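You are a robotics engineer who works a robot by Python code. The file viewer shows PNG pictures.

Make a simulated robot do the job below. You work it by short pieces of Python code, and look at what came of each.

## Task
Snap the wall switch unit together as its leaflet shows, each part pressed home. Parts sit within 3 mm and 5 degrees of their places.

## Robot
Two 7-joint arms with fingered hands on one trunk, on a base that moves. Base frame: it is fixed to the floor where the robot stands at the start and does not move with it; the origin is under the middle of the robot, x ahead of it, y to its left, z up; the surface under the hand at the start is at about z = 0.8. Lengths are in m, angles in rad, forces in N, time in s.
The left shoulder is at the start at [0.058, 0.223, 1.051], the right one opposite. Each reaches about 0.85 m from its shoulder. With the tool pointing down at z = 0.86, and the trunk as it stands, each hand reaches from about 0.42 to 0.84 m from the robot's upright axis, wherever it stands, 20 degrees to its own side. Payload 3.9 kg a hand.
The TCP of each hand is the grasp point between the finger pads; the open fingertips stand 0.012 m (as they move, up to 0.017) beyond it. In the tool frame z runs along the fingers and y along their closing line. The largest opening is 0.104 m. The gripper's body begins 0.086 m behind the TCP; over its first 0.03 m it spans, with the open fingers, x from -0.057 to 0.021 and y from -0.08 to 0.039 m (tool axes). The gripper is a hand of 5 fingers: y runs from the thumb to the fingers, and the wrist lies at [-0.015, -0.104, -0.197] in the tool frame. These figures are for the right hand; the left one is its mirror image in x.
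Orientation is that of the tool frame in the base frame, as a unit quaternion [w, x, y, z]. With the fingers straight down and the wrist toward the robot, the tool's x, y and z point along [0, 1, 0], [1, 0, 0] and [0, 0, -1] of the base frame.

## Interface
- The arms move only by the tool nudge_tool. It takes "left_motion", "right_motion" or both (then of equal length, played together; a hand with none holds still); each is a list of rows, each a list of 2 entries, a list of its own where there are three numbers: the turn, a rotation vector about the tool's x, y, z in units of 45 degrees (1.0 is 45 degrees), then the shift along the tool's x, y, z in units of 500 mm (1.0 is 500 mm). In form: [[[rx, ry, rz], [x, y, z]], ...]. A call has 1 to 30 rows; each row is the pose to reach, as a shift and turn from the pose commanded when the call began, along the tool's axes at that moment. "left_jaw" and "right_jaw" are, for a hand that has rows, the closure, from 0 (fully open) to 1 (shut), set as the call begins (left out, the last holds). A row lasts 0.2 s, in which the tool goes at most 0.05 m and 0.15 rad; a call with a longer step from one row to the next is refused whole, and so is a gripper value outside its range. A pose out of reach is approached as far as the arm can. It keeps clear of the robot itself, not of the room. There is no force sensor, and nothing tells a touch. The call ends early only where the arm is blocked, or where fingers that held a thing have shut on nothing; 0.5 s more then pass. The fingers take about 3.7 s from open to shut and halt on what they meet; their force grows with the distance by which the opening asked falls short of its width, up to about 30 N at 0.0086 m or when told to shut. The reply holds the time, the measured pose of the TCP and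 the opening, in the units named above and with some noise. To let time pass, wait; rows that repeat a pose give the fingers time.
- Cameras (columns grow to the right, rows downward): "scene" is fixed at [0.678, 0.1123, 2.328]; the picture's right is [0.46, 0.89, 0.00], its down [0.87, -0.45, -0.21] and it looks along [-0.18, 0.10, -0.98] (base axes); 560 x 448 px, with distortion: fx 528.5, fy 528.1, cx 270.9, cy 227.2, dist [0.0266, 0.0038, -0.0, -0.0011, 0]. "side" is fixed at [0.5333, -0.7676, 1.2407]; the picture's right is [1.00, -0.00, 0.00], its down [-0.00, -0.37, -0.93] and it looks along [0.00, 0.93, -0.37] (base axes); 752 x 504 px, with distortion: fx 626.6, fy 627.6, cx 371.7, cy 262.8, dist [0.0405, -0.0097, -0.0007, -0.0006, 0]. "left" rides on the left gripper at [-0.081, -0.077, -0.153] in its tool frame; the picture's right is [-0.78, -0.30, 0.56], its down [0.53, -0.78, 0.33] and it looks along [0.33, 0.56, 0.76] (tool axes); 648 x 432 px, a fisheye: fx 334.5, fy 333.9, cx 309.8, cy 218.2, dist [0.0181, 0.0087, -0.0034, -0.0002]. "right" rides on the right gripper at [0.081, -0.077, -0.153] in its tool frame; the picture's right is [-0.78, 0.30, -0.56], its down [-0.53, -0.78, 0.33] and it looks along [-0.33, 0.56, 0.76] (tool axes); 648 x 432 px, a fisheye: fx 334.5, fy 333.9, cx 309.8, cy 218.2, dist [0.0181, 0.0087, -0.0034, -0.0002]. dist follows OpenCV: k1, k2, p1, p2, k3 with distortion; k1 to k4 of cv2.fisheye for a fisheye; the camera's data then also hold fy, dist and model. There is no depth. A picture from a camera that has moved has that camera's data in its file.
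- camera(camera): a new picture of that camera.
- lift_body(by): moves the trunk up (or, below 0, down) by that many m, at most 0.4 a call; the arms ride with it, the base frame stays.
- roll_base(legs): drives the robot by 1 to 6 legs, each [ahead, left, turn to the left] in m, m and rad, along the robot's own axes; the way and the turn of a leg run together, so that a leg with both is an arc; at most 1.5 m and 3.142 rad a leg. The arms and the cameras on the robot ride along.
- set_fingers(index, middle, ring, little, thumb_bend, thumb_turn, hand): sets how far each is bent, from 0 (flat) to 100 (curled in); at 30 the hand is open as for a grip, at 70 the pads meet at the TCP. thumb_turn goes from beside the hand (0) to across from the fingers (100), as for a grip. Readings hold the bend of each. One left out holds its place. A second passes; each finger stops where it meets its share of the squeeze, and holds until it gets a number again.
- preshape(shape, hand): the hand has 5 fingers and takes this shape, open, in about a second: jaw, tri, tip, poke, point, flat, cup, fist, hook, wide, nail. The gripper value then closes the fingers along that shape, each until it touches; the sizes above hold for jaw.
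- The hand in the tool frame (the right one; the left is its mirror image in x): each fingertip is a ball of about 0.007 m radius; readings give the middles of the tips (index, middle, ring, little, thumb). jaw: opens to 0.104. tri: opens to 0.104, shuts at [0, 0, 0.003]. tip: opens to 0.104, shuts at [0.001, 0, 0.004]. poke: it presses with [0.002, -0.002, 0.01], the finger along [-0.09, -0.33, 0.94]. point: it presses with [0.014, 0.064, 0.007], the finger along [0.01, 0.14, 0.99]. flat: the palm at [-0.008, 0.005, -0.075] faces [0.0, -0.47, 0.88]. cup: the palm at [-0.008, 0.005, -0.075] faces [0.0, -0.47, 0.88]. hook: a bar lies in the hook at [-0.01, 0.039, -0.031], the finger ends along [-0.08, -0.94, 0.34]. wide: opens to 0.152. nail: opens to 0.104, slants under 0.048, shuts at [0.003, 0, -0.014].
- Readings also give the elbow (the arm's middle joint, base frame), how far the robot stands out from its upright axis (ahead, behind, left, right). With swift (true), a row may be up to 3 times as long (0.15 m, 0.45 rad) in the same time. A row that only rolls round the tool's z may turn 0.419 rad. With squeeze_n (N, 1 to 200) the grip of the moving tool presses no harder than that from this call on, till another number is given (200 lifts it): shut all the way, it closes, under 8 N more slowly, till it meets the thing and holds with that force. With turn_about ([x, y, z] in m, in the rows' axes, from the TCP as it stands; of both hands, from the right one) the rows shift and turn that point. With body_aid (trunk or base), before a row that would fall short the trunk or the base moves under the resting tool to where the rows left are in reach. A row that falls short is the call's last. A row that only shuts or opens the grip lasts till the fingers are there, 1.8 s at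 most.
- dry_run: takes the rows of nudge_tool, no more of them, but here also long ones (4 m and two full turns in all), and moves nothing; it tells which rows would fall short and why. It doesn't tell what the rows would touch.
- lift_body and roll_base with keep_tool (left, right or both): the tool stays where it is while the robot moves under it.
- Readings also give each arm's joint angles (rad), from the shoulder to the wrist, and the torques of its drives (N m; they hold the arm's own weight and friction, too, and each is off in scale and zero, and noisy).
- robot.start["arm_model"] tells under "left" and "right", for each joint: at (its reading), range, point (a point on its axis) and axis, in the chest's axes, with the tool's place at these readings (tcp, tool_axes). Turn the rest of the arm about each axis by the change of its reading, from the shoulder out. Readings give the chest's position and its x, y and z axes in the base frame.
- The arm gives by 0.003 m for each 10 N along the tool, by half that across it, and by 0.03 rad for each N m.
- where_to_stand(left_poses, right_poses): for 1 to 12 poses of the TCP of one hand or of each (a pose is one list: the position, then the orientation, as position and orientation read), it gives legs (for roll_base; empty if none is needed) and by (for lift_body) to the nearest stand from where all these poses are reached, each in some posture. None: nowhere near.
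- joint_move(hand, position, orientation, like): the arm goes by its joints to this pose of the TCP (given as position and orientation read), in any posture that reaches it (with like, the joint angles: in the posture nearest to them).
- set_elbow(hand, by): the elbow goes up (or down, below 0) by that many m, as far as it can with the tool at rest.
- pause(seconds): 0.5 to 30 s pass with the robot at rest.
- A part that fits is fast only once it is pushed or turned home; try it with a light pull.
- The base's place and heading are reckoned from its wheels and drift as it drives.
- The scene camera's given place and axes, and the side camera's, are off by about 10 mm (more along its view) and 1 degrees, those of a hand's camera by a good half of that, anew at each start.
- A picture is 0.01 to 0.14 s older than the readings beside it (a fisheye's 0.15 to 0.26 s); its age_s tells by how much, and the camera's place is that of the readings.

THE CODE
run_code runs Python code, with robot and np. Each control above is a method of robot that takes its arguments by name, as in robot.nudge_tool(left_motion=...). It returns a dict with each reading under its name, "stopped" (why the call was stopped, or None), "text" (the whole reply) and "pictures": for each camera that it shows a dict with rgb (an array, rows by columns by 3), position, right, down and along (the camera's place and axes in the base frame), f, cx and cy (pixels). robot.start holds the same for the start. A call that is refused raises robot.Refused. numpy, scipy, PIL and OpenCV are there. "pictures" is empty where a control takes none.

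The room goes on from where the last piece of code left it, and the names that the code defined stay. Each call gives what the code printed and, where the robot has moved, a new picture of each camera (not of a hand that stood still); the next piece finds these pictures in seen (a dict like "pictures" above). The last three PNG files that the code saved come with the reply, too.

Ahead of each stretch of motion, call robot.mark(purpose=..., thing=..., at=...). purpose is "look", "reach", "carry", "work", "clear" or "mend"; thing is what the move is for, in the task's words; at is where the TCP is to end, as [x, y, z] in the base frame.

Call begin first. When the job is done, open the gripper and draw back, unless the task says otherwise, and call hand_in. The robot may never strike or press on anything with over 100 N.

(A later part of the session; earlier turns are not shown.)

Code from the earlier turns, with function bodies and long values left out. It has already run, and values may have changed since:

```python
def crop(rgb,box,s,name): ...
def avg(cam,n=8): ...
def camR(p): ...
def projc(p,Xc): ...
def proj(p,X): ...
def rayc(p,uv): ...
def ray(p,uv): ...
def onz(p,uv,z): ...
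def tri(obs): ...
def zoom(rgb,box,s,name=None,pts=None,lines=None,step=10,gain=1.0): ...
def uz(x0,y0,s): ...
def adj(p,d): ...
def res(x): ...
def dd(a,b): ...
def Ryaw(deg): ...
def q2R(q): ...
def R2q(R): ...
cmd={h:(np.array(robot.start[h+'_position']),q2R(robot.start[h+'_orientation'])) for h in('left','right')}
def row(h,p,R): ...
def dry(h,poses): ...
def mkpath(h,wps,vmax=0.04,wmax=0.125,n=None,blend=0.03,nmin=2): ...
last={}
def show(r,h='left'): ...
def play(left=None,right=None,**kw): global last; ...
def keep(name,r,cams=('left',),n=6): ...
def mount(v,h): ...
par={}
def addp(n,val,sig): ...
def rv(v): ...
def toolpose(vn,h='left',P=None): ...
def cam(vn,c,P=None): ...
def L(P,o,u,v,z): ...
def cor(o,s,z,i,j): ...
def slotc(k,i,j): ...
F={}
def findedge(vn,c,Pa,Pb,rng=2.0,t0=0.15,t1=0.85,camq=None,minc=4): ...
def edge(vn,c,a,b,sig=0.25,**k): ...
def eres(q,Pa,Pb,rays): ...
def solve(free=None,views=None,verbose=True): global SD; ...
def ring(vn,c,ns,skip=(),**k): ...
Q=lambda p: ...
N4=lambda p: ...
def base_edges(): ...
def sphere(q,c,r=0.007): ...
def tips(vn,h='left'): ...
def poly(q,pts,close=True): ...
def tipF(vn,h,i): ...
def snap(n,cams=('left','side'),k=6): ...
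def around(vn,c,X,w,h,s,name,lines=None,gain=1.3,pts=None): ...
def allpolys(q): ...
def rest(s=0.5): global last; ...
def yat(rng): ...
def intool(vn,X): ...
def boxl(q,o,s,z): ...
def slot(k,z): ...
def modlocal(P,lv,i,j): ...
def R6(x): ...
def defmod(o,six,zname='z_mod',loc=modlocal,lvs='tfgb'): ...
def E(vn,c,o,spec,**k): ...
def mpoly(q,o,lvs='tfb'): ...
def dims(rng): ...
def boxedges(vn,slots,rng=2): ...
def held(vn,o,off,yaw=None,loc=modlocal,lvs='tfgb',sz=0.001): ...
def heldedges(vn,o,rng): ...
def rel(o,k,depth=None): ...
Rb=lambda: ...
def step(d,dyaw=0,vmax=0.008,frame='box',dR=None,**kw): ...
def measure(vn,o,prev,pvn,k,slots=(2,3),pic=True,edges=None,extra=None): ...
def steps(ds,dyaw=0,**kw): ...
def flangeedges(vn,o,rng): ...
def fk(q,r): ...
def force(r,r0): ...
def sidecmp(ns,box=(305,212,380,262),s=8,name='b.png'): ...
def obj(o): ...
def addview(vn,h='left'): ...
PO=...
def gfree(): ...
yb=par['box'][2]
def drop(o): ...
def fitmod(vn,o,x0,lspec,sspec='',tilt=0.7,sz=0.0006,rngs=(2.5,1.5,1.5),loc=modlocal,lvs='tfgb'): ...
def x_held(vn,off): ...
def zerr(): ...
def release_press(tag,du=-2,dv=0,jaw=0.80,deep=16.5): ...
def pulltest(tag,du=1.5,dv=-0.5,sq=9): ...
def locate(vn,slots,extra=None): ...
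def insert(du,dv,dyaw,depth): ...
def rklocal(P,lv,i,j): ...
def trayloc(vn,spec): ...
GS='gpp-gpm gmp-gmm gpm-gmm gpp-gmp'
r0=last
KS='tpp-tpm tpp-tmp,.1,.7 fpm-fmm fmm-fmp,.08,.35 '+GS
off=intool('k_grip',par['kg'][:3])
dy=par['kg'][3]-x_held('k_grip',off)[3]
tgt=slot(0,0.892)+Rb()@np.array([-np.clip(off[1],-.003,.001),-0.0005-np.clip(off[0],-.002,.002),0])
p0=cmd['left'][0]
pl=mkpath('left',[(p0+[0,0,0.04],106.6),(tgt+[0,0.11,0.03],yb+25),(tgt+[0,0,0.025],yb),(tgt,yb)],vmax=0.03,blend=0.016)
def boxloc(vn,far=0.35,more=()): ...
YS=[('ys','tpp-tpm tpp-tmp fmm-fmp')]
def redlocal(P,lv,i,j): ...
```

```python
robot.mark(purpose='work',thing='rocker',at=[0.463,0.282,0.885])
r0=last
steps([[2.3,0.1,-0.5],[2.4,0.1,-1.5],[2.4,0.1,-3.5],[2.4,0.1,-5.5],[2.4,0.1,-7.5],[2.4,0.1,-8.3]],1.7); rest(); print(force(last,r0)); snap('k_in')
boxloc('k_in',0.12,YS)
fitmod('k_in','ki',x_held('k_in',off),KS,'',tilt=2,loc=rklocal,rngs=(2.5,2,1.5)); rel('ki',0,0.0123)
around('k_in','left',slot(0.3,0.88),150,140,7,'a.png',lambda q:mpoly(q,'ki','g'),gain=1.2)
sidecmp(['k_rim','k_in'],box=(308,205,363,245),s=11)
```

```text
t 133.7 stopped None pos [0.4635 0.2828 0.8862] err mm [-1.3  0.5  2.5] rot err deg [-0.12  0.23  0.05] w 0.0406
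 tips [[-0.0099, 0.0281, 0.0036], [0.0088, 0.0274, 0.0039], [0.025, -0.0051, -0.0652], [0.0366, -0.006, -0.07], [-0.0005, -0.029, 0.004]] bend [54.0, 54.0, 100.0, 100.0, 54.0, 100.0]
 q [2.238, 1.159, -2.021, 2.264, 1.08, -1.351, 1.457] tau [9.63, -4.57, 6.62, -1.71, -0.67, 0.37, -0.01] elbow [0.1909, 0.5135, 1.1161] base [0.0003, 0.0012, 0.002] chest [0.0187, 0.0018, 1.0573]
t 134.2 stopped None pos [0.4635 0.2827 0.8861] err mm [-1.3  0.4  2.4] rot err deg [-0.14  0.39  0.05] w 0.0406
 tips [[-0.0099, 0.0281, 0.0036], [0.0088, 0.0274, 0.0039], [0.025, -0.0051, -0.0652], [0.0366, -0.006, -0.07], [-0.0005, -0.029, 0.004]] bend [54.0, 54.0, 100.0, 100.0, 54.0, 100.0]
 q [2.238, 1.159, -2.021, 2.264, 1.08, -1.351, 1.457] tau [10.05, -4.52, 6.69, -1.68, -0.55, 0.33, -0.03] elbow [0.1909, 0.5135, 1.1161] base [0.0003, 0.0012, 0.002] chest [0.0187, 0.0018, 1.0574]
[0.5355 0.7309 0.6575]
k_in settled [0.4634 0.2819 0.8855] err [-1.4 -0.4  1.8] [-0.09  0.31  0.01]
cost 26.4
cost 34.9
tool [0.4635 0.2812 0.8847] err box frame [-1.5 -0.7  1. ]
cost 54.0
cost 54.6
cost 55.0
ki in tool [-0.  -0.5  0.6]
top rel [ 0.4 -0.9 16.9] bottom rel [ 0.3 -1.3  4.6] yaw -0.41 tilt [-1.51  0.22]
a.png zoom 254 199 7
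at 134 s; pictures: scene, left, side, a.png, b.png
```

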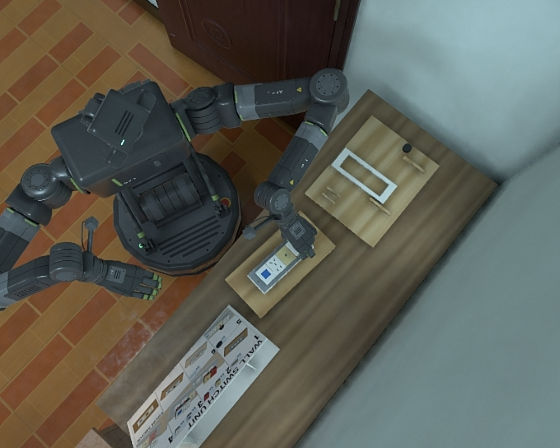

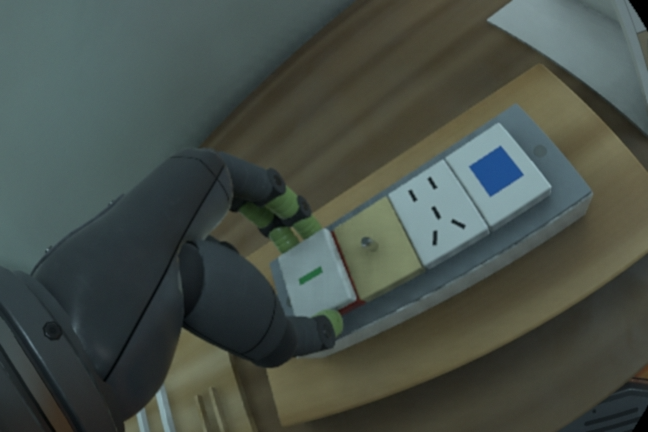

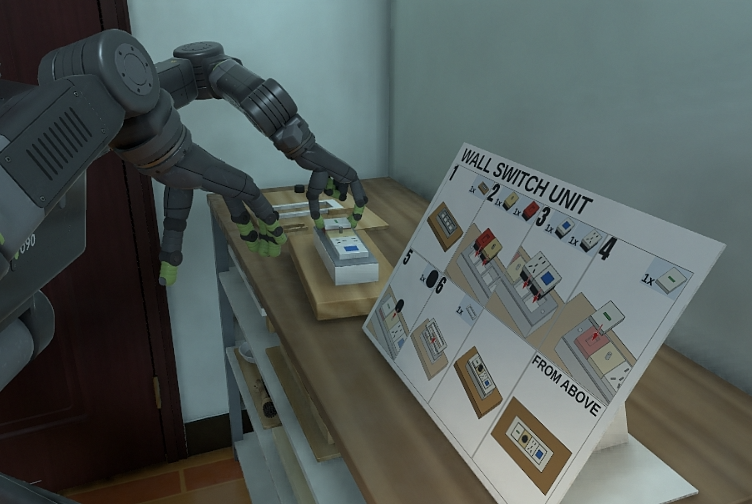

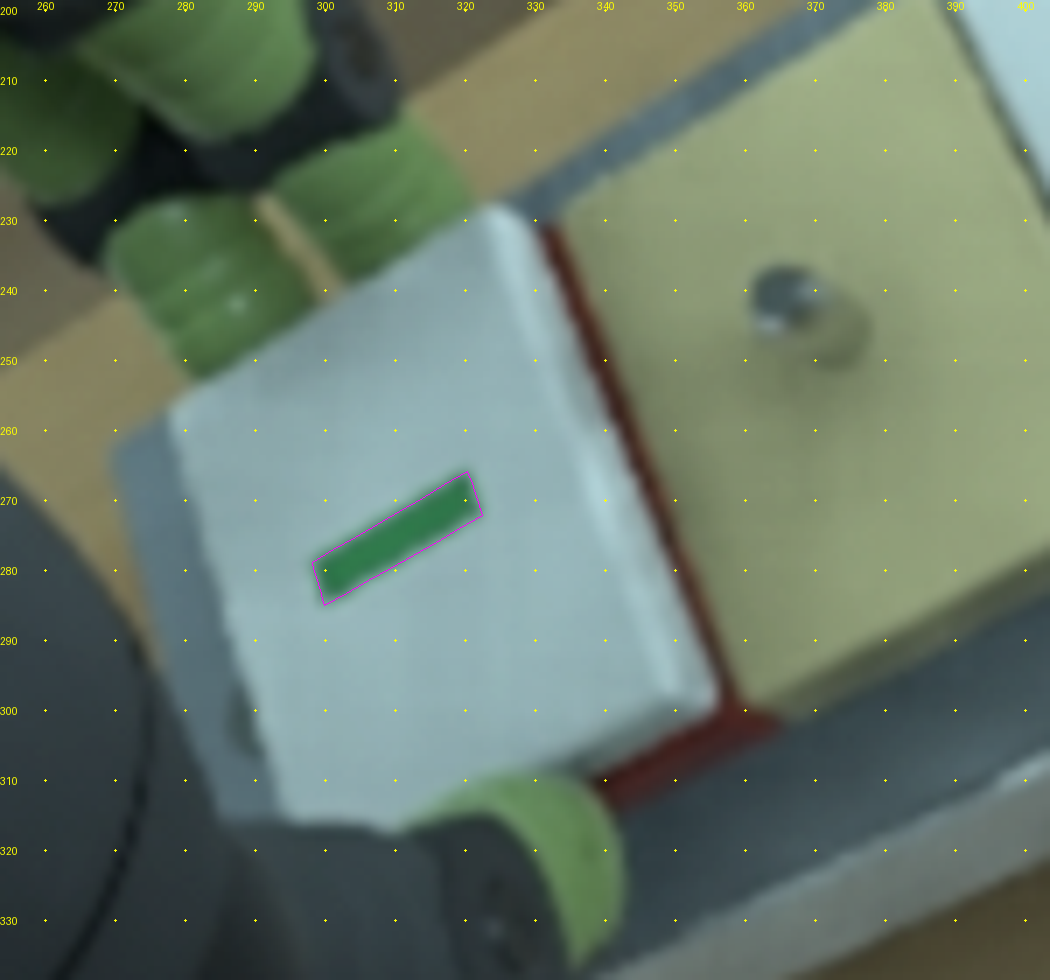

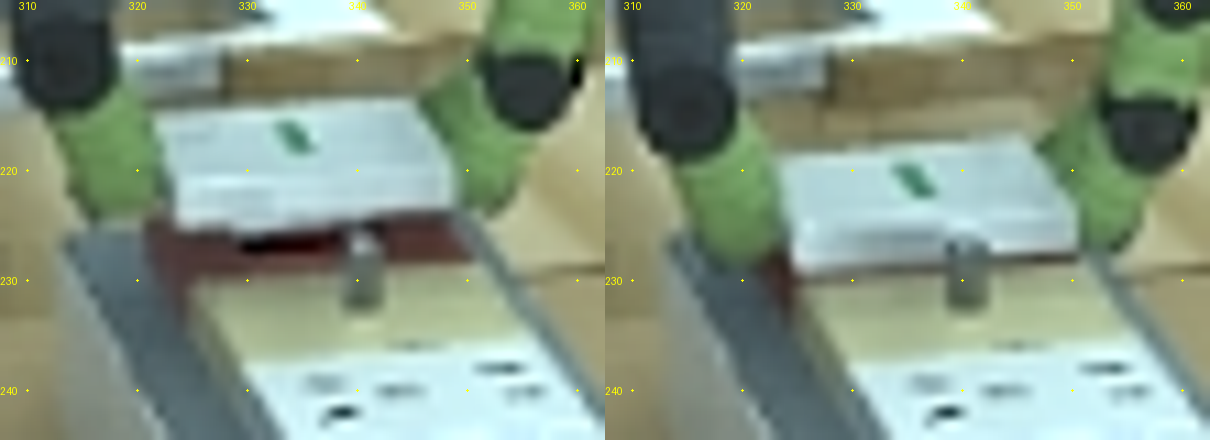

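```python
release_press('k',du=-0.3,dv=-0.3,jaw=0.86,deep=16)
sidecmp(['k_rel','k_press'],box=(308,205,363,245),s=11)
around('k_rel','left',slot(0.3,0.88),150,140,5,'a.png',gain=1.2); around('k_press','left',slot(0.3,0.88),150,140,5,'c.png',gain=1.2)
```

```text
t 137.2 stopped None pos [0.4636 0.2829 0.8994] err mm [-1.   1.   0.7] rot err deg [-0.05  0.32  0.05] w 0.0533
 tips [[-0.0094, 0.0344, 0.0039], [0.0094, 0.0333, 0.0036], [0.0254, -0.0071, -0.0557], [0.0358, -0.0075, -0.0623], [0.0, -0.0349, 0.0036]] bend [49.0, 49.0, 95.0, 96.0, 49.0, 100.0]
 q [2.258, 1.161, -1.995, 2.255, 1.121, -1.372, 1.433] tau [9.76, -3.76, 6.78, -2.48, -0.84, 0.36, -0.04] elbow [0.1857, 0.5162, 1.1213] base [0.0003, 0.0012, 0.002] chest [0.0186, 0.0017, 1.0573]
t 138.8 stopped None pos [0.4637 0.283  0.8995] err mm [-0.9  1.1  0.8] rot err deg [-0.05  0.32 -0.2 ] w 0.015
 tips [[-0.008, 0.0117, 0.0031], [0.0095, 0.0118, 0.003], [0.0254, -0.0071, -0.0557], [0.0368, -0.0083, -0.0634], [0.0002, -0.0112, 0.0029]] bend [68.0, 67.0, 96.0, 97.0, 65.0, 100.0]
 q [2.258, 1.161, -1.995, 2.255, 1.121, -1.372, 1.433] tau [10.11, -4.45, 6.9, -2.27, -0.8, 0.29, -0.03] elbow [0.1857, 0.5162, 1.1213] base [0.0003, 0.0012, 0.002] chest [0.0186, 0.0017, 1.0574]
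k_rel settled [0.464  0.2822 0.8993] err [-0.6  0.2  0.6] [-0.02  0.28 -0.1 ]
t 140.0 stopped None pos [0.464  0.2832 0.8965] err mm [-0.3  0.3 13.8] rot err deg [-0.41  0.02  0.05] w 0.0157
 tips [[-0.0094, 0.0142, 0.004], [0.0089, 0.0136, 0.0034], [0.0254, -0.0071, -0.0557], [0.0358, -0.0076, -0.0619], [0.0008, -0.0162, 0.0024]] bend [64.0, 65.0, 95.0, 96.0, 63.0, 100.0]
 q [2.239, 1.164, -1.995, 2.253, 1.098, -1.36, 1.436] tau [0.87, -3.43, -0.46, -1.34, 0.83, 0.11, -0.22] elbow [0.1904, 0.5166, 1.1129] base [0.0003, 0.0012, 0.002] chest [0.0157, -0.0012, 1.0583]
t 140.5 stopped None pos [0.4636 0.2831 0.8968] err mm [-0.7  0.2 14.1] rot err deg [-0.23 -0.12  0.05] w 0.0141
 tips [[-0.0094, 0.0142, 0.004], [0.0087, 0.0148, 0.0038], [0.0254, -0.0071, -0.0557], [0.0358, -0.0076, -0.0619], [0.0014, -0.0151, 0.003]] bend [64.0, 64.0, 95.0, 96.0, 65.0, 100.0]
 q [2.241, 1.166, -1.993, 2.253, 1.103, -1.36, 1.433] tau [1.62, -3.55, -0.46, -1.64, 0.7, 0.06, -0.21] elbow [0.1904, 0.5166, 1.1129] base [0.0003, 0.0012, 0.002] chest [0.0155, -0.0011, 1.0581]
F [-4.0261 -0.1311 22.4219]
k_press settled [0.4636 0.2823 0.8966] err [-0.8 -0.6 13.9] [-0.23 -0.07  0.03]
a.png zoom 268 204 5
c.png zoom 266 203 5
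at 140 s; pictures: scene, left, side, b.png, a.png, c.png
```

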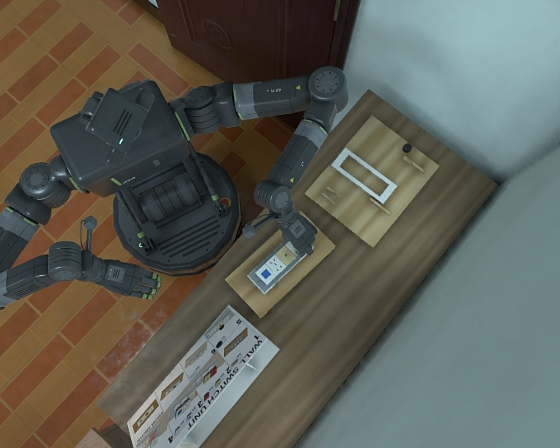

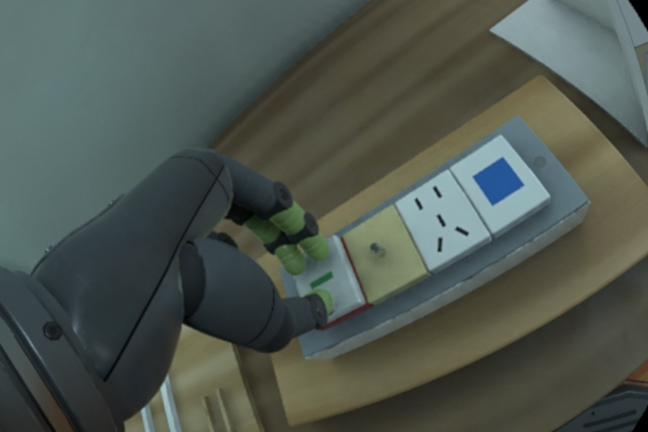

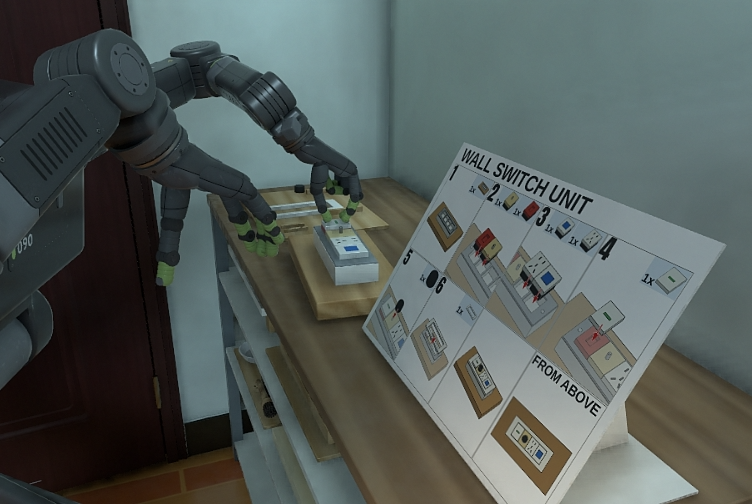

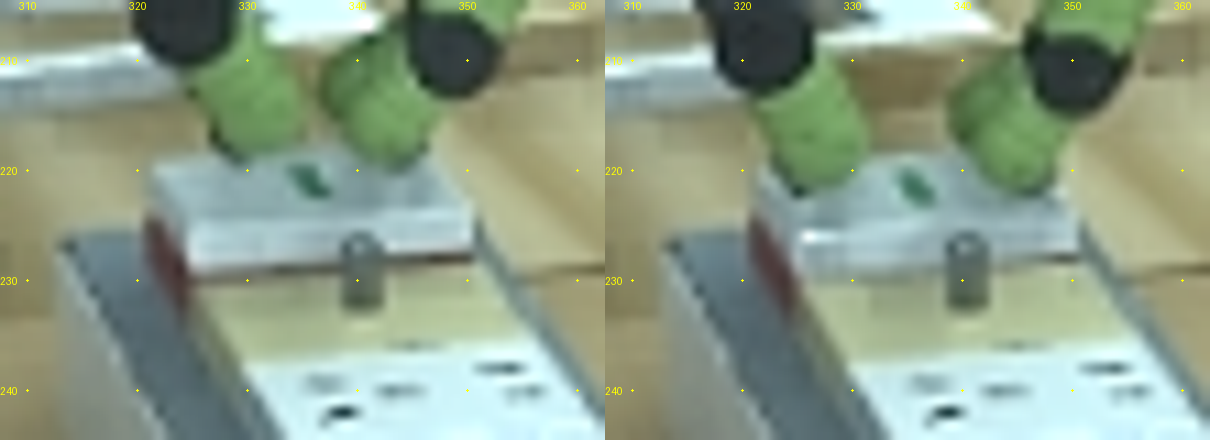

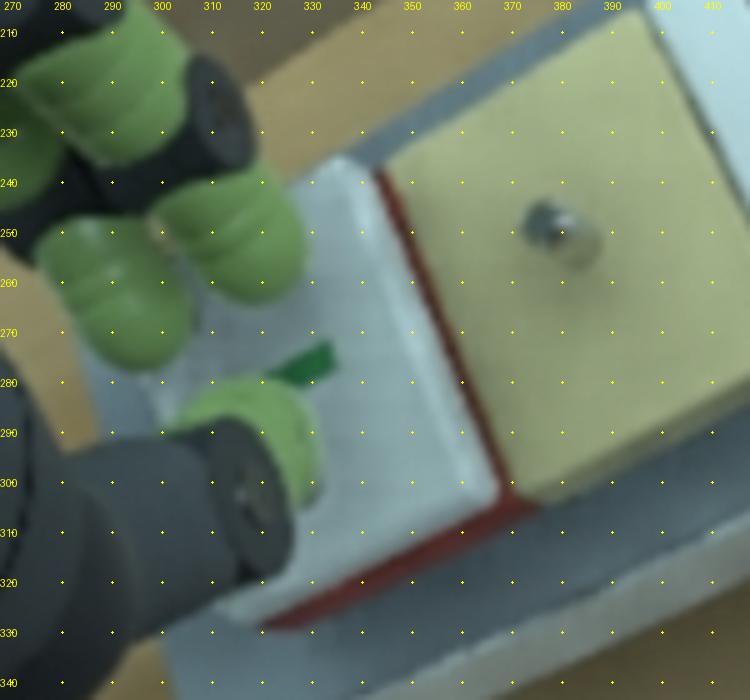

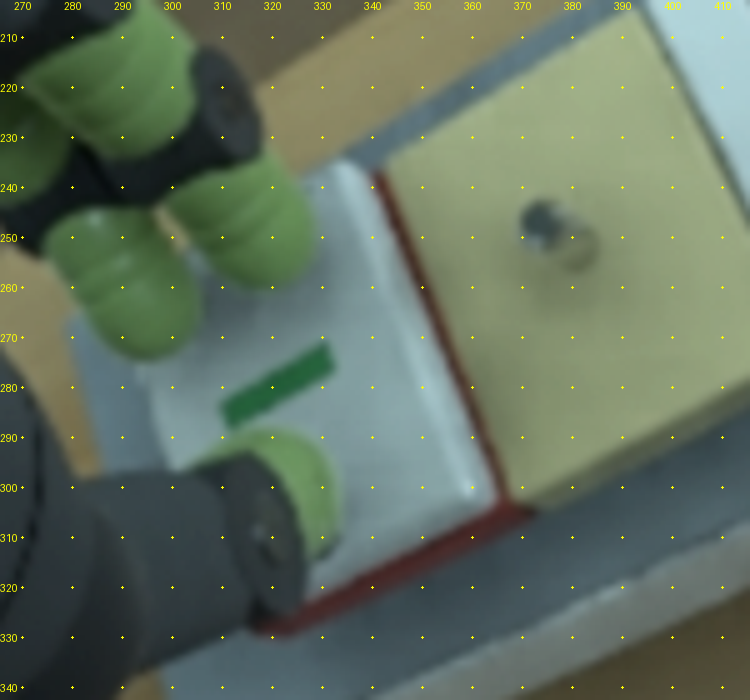

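```python
def pulltest(tag,du=1.5,dv=-0.5,sq=9,up=15,dz=0.5,jaw=0.46):
    steps([[0,0,up*0.45],[0,0,up-2],[0,0,up],[du/2,dv,up],[du,dv,up],[du,dv,dz+(up-dz)*0.65],[du,dv,dz+(up-dz)*0.2],[du,dv,dz]],left_jaw=jaw)
    play([cmd['left']],left_jaw=1.0,squeeze_n=sq); rest(); r0=last; snap(tag+'_regrip')
    steps([[0,0,2],[0,0,3.2],[0,0,3.5]]); print('F',force(last,r0)); snap(tag+'_pull')
pulltest('k',du=0.3,dv=-0.5,up=17,dz=1.5,jaw=0.48)
sidecmp(['k_rel','k_press','k_regrip','k_pull'],box=(308,205,363,245),s=10)
around('k_pull','left',slot(0.3,0.88),150,140,5,'c.png',gain=1.2)
```

```text
t 142.3 stopped None pos [0.464  0.2834 0.8855] err mm [-0.7  0.9  1.3] rot err deg [-0.05  0.32  0.05] w 0.0544
 tips [[-0.0095, 0.0346, 0.0039], [0.008, 0.0332, 0.0045], [0.0254, -0.0071, -0.0557], [0.0358, -0.0076, -0.0619], [0.0001, -0.0355, 0.0029]] bend [49.0, 49.0, 95.0, 96.0, 49.0, 100.0]
 q [2.25, 1.157, -2.032, 2.26, 1.084, -1.346, 1.456] tau [9.75, -4.54, 6.78, -2.33, -0.86, 0.33, 0.03] elbow [0.1892, 0.5165, 1.1136] base [0.0003, 0.0012, 0.002] chest [0.0198, 0.0004, 1.0564]
t 143.9 stopped None pos [0.464  0.2836 0.8854] err mm [-0.7  1.1  1.2] rot err deg [ 0.09  0.51 -0.04] w 0.0409
 tips [[-0.0093, 0.027, 0.0036], [0.0082, 0.0271, 0.0039], [0.0251, -0.0071, -0.0613], [0.036, -0.0081, -0.067], [-0.0011, -0.0287, 0.0032]] bend [55.0, 55.0, 99.0, 100.0, 55.0, 100.0]
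 q [2.248, 1.159, -2.032, 2.26, 1.084, -1.346, 1.456] tau [10.38, -4.66, 7.0, -2.32, -0.82, 0.28, 0.01] elbow [0.1892, 0.5165, 1.1136] base [0.0003, 0.0012, 0.002] chest [0.0198, 0.0005, 1.0564]
t 144.4 stopped None pos [0.464  0.2836 0.8854] err mm [-0.7  1.1  1.2] rot err deg [ 0.09  0.51 -0.04] w 0.0405
 tips [[-0.0093, 0.027, 0.0036], [0.0082, 0.0271, 0.0039], [0.0248, -0.0065, -0.0638], [0.0356, -0.0069, -0.069], [-0.0011, -0.0287, 0.0032]] bend [55.0, 55.0, 100.0, 100.0, 55.0, 100.0]
 q [2.248, 1.159, -2.032, 2.26, 1.084, -1.346, 1.456] tau [10.36, -4.57, 6.96, -2.03, -0.8, 0.35, -0.03] elbow [0.1892, 0.5165, 1.1136] base [0.0003, 0.0012, 0.002] chest [0.0198, 0.0005, 1.0564]
k_regrip settled [0.4643 0.2833 0.8851] err [-0.5  0.8  0.9] [ 0.03  0.39 -0.05]
t 145.2 stopped None pos [0.4647 0.2838 0.889 ] err mm [-0.   1.3  1.3] rot err deg [-0.05  0.32 -0.04] w 0.0405
 tips [[-0.0093, 0.027, 0.0036], [0.0082, 0.0271, 0.0039], [0.0252, -0.0044, -0.0649], [0.0368, -0.0057, -0.0704], [-0.0011, -0.0288, 0.0029]] bend [55.0, 54.0, 100.0, 100.0, 54.0, 100.0]
 q [2.255, 1.161, -2.025, 2.262, 1.093, -1.353, 1.45] tau [10.12, -4.64, 6.66, -2.06, -0.67, 0.33, -0.02] elbow [0.1853, 0.5158, 1.1154] base [0.0003, 0.0012, 0.002] chest [0.0196, 0.0004, 1.0564]
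F [0.0532 0.0477 0.8101]
k_pull settled [0.4645 0.2827 0.8887] err [-0.2  0.2  1. ] [-0.11  0.29 -0.08]
c.png zoom 260 201 5
at 145 s; pictures: scene, left, side, b.png, c.png
```

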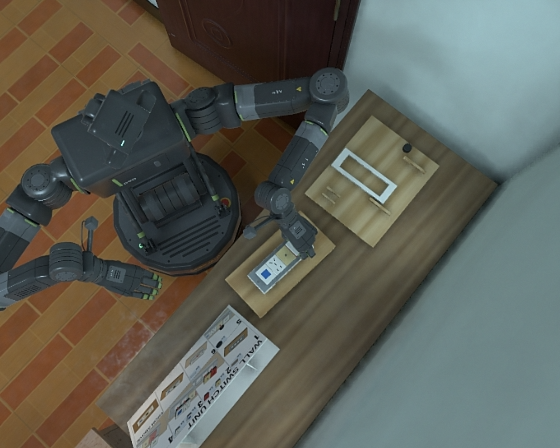

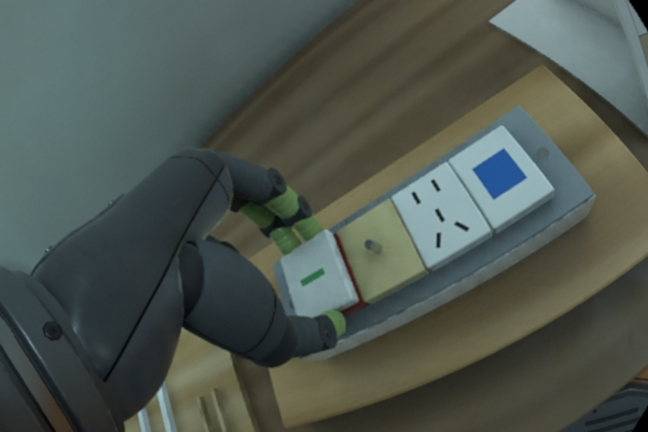

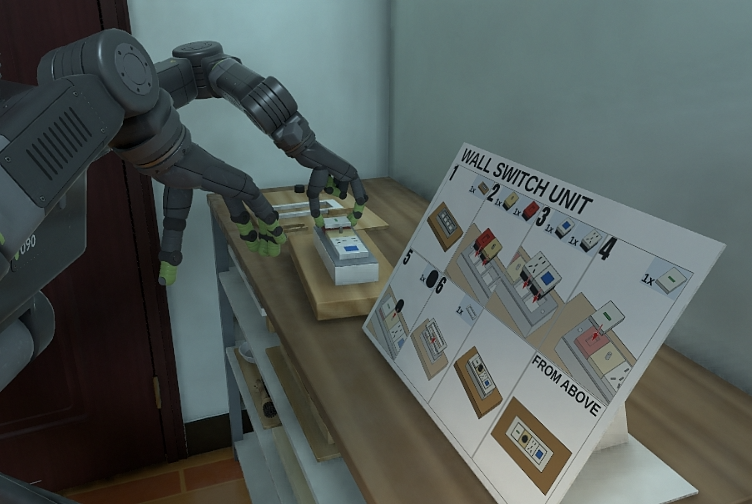

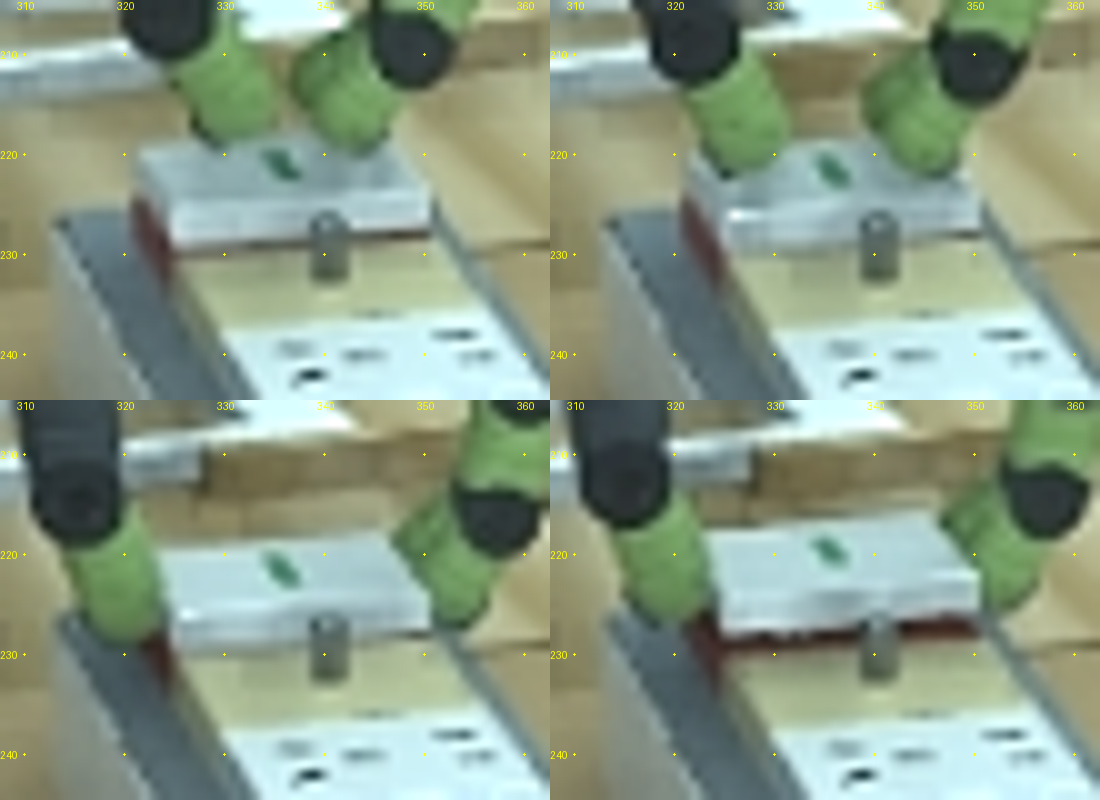

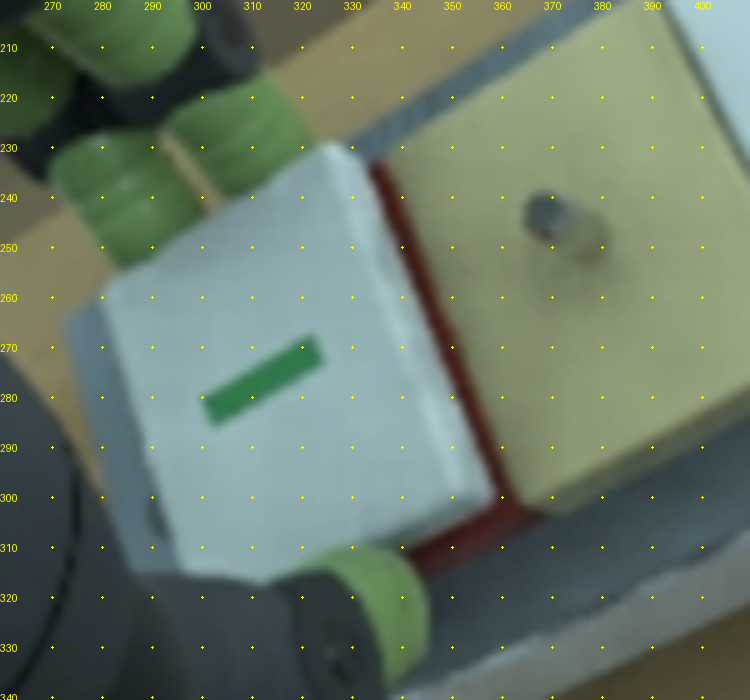

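```python
robot.mark(purpose='mend',thing='rocker',at=[0.464,0.282,0.885])
steps([[0,0,3],[0,0,9],[0,0,15],[0,0,17],[0,0,15],[0,0,10],[0,0,6],[0,0,4.5]],left_jaw=1.0,squeeze_n=11); rest(); snap('k_rim2')
boxloc('k_rim2',0.12,YS)
fitmod('k_rim2','kj',x_held('k_rim2',[-0.0005,-0.001,0.0013]),KS,'',tilt=0.7,loc=rklocal,rngs=(3,2,1.5)); rel('kj',0,0.0123)
around('k_rim2','left',slot(0.3,0.88),150,140,6,'a.png',lambda q:mpoly(q,'kj','tfg')+mpoly(q,'rs','t'),gain=1.2)
around('k_rim2','side',slot(0,0.88),50,36,16,'b.png',lambda q:mpoly(q,'kj','bg')+mpoly(q,'rs','g'))
```

```text
t 147.0 stopped None pos [0.4641 0.2822 0.8933] err mm [-0.6 -0.3  1.1] rot err deg [-0.05  0.32 -0.04] w 0.0398
 tips [[-0.0093, 0.027, 0.0036], [0.0088, 0.027, 0.0048], [0.025, -0.0042, -0.0658], [0.0373, -0.006, -0.0711], [-0.0011, -0.0288, 0.0029]] bend [54.0, 55.0, 100.0, 100.0, 55.0, 100.0]
 q [2.253, 1.161, -2.005, 2.26, 1.105, -1.365, 1.442] tau [9.95, -3.77, 6.58, -2.03, -0.86, 0.33, 0.02] elbow [0.1853, 0.5158, 1.1154] base [0.0003, 0.0012, 0.002] chest [0.0198, 0.0004, 1.0564]
t 147.5 stopped None pos [0.464  0.2822 0.8934] err mm [-0.7 -0.3  1.2] rot err deg [-0.14  0.39  0.05] w 0.0398
 tips [[-0.0093, 0.027, 0.0036], [0.0088, 0.027, 0.0048], [0.025, -0.0042, -0.0658], [0.0373, -0.006, -0.0711], [-0.0011, -0.0288, 0.0029]] bend [54.0, 55.0, 100.0, 100.0, 55.0, 100.0]
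 q [2.253, 1.161, -2.005, 2.262, 1.107, -1.365, 1.443] tau [10.61, -3.87, 6.78, -2.22, -0.74, 0.26, -0.03] elbow [0.1853, 0.5158, 1.1154] base [0.0003, 0.0012, 0.002] chest [0.0198, 0.0004, 1.0564]
k_rim2 settled [0.4636 0.2819 0.8931] err [-1.2 -0.6  0.9] [-0.08  0.33  0.03]
cost 25.0
cost 25.1
tool [0.4623 0.2821 0.8939] err box frame [-2.4  0.2  1.7]
cost 54.6
cost 56.3
cost 55.7
kj in tool [-0.4 -1.5  1.3]
top rel [-1.5 -0.2 25.4] bottom rel [-1.6 -0.4 13.1] yaw -0.12 tilt [-1.07  0.55]
a.png zoom 263 200 6
b.png zoom 310 206 16
at 148 s; pictures: scene, left, side, a.png, b.png
```

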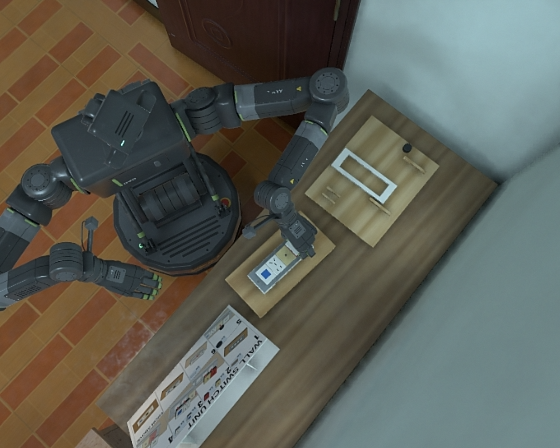

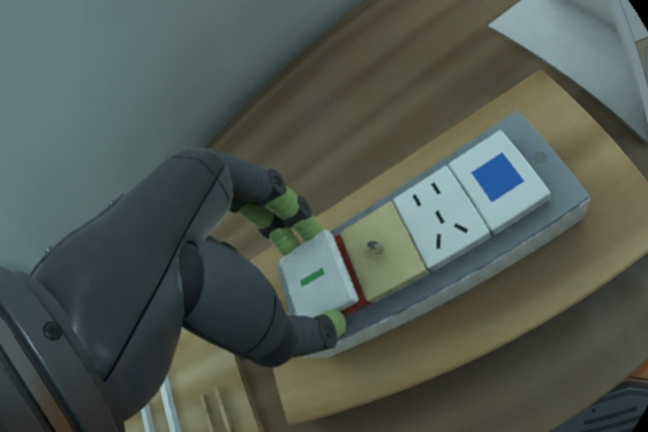

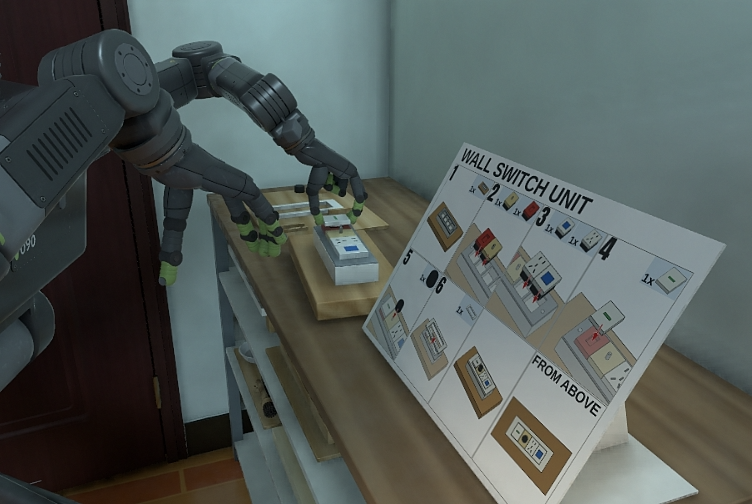

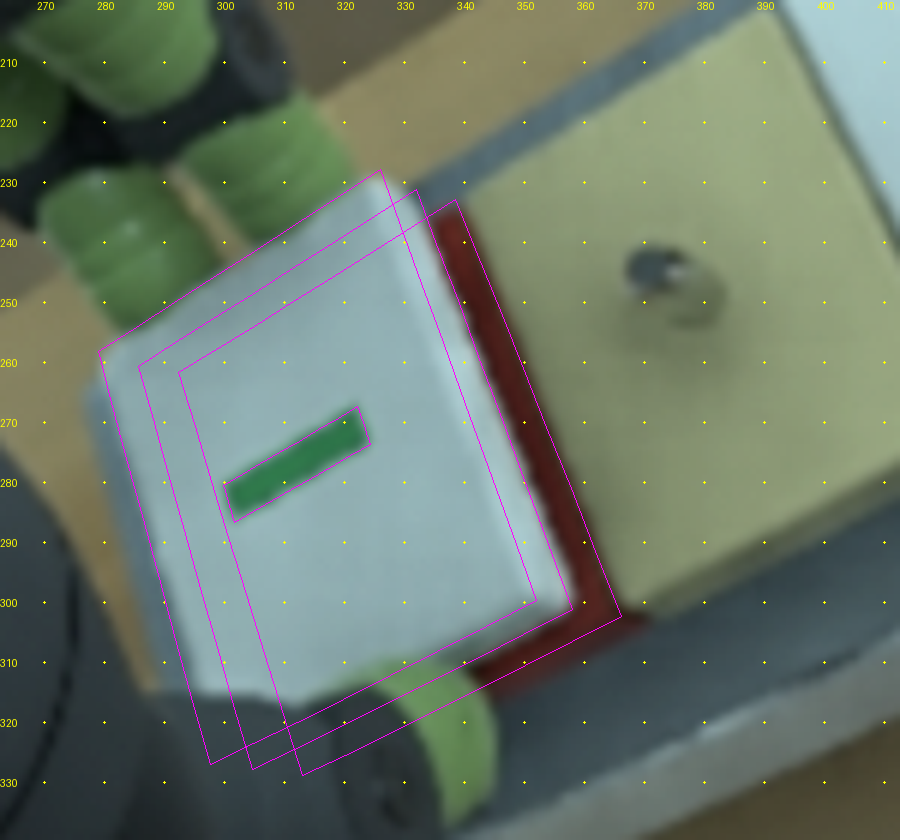

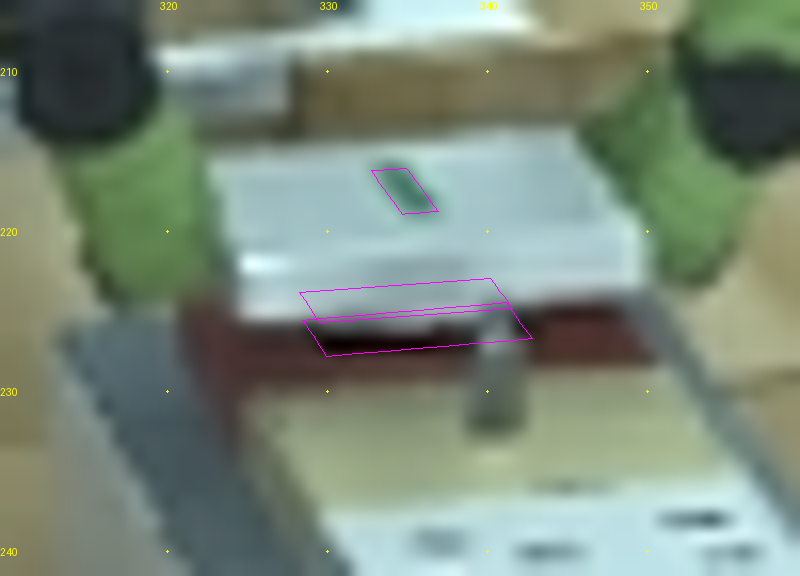

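```python
r0=last
steps([[0.9,0.2,-0.8],[0.9,0.2,-3],[0.9,0.2,-5.5],[0.9,0.2,-7.5],[0.9,0.2,-8.2]]); f=force(last,r0); print(f); assert f[2]<4 and last['left_position'][2]<0.8875
release_press('k2',du=-1.0,dv=-0.5,jaw=0.85,deep=18.5)
sidecmp(['k_rel','k_press','k2_rel','k2_press'],box=(308,205,363,245),s=10)
around('k2_press','left',slot(0.3,0.88),150,140,5,'c.png',gain=1.2)
```

```text
t 148.8 stopped None pos [0.4637 0.2831 0.8859] err mm [-1.9  0.2  1.9] rot err deg [-0.12  0.23  0.05] w 0.0398
 tips [[-0.0093, 0.027, 0.0036], [0.0088, 0.027, 0.0048], [0.025, -0.0042, -0.0658], [0.0373, -0.006, -0.0711], [0.0002, -0.0296, 0.0031]] bend [55.0, 55.0, 100.0, 100.0, 55.0, 100.0]
 q [2.234, 1.162, -2.012, 2.26, 1.082, -1.354, 1.452] tau [8.9, -4.32, 5.97, -1.58, -0.63, 0.23, -0.02] elbow [0.192, 0.5168, 1.1145] base [0.0003, 0.0012, 0.002] chest [0.0197, 0.0003, 1.0564]
[-0.3963  0.4163  2.9821]
t 151.0 stopped None pos [0.4631 0.2832 0.9002] err mm [-1.6  1.   1.2] rot err deg [-0.14  0.39  0.05] w 0.0544
 tips [[-0.0092, 0.0345, 0.0043], [0.0097, 0.0331, 0.0042], [0.0247, -0.0068, -0.055], [0.0359, -0.0089, -0.0616], [-0.0003, -0.0346, 0.0025]] bend [49.0, 49.0, 95.0, 96.0, 49.0, 100.0]
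 q [2.258, 1.166, -1.986, 2.258, 1.124, -1.379, 1.428] tau [10.48, -4.59, 6.79, -2.43, -0.74, 0.26, -0.07] elbow [0.1887, 0.5168, 1.1172] base [0.0003, 0.0012, 0.002] chest [0.0197, 0.0004, 1.0564]
t 152.4 stopped None pos [0.4633 0.2831 0.9   ] err mm [-1.4  0.9  1. ] rot err deg [-0.14  0.39  0.21] w 0.0142
 tips [[-0.0093, 0.0155, 0.0049], [0.0088, 0.015, 0.0041], [0.0247, -0.0068, -0.055], [0.0363, -0.0079, -0.0622], [0.0002, -0.016, 0.003]] bend [63.0, 63.0, 95.0, 96.0, 65.0, 100.0]
 q [2.258, 1.166, -1.988, 2.257, 1.124, -1.377, 1.428] tau [10.06, -4.14, 6.91, -2.11, -0.8, 0.28, -0.03] elbow [0.1912, 0.5159, 1.1165] base [0.0003, 0.0012, 0.002] chest [0.0198, 0.0004, 1.0564]
k2_rel settled [0.4629 0.2826 0.8994] err [-1.8  0.5  0.4] [-0.09  0.31  0.1 ]
t 153.9 stopped None pos [0.4627 0.2822 0.8965] err mm [-1.8 -0.9 16. ] rot err deg [-0.48 -0.07  0.12] w 0.0171
 tips [[-0.0076, 0.015, 0.0038], [0.009, 0.0149, 0.003], [0.0247, -0.0068, -0.055], [0.0363, -0.0079, -0.0622], [0.0012, -0.0158, 0.0034]] bend [64.0, 64.0, 95.0, 96.0, 63.0, 100.0]
 q [2.246, 1.164, -2.005, 2.253, 1.1, -1.351, 1.436] tau [-0.51, -3.34, -1.84, -1.05, 0.96, -0.21, -0.24] elbow [0.1912, 0.5159, 1.1165] base [0.0002, 0.0012, 0.002] chest [0.0156, -0.0013, 1.0586]
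t 154.4 stopped None pos [0.4628 0.2822 0.8964] err mm [-1.7 -0.9 15.9] rot err deg [-0.48 -0.07  0.21] w 0.0166
 tips [[-0.0076, 0.015, 0.0038], [0.0089, 0.0149, 0.0035], [0.0247, -0.0068, -0.055], [0.0363, -0.0079, -0.0622], [0.0012, -0.0158, 0.0034]] bend [64.0, 64.0, 95.0, 96.0, 63.0, 100.0]
 q [2.246, 1.166, -2.005, 2.253, 1.098, -1.351, 1.436] tau [0.05, -3.29, -1.96, -0.89, 1.0, -0.05, -0.18] elbow [0.1912, 0.5159, 1.1165] base [0.0003, 0.0012, 0.002] chest [0.0157, -0.0013, 1.0585]
F [-4.1861  0.053  26.3845]
k2_press settled [0.4627 0.2818 0.8961] err [-1.7 -1.3 15.6] [-0.48 -0.04  0.22]
c.png zoom 265 201 5
at 154 s; pictures: scene, left, side, b.png, c.png
```

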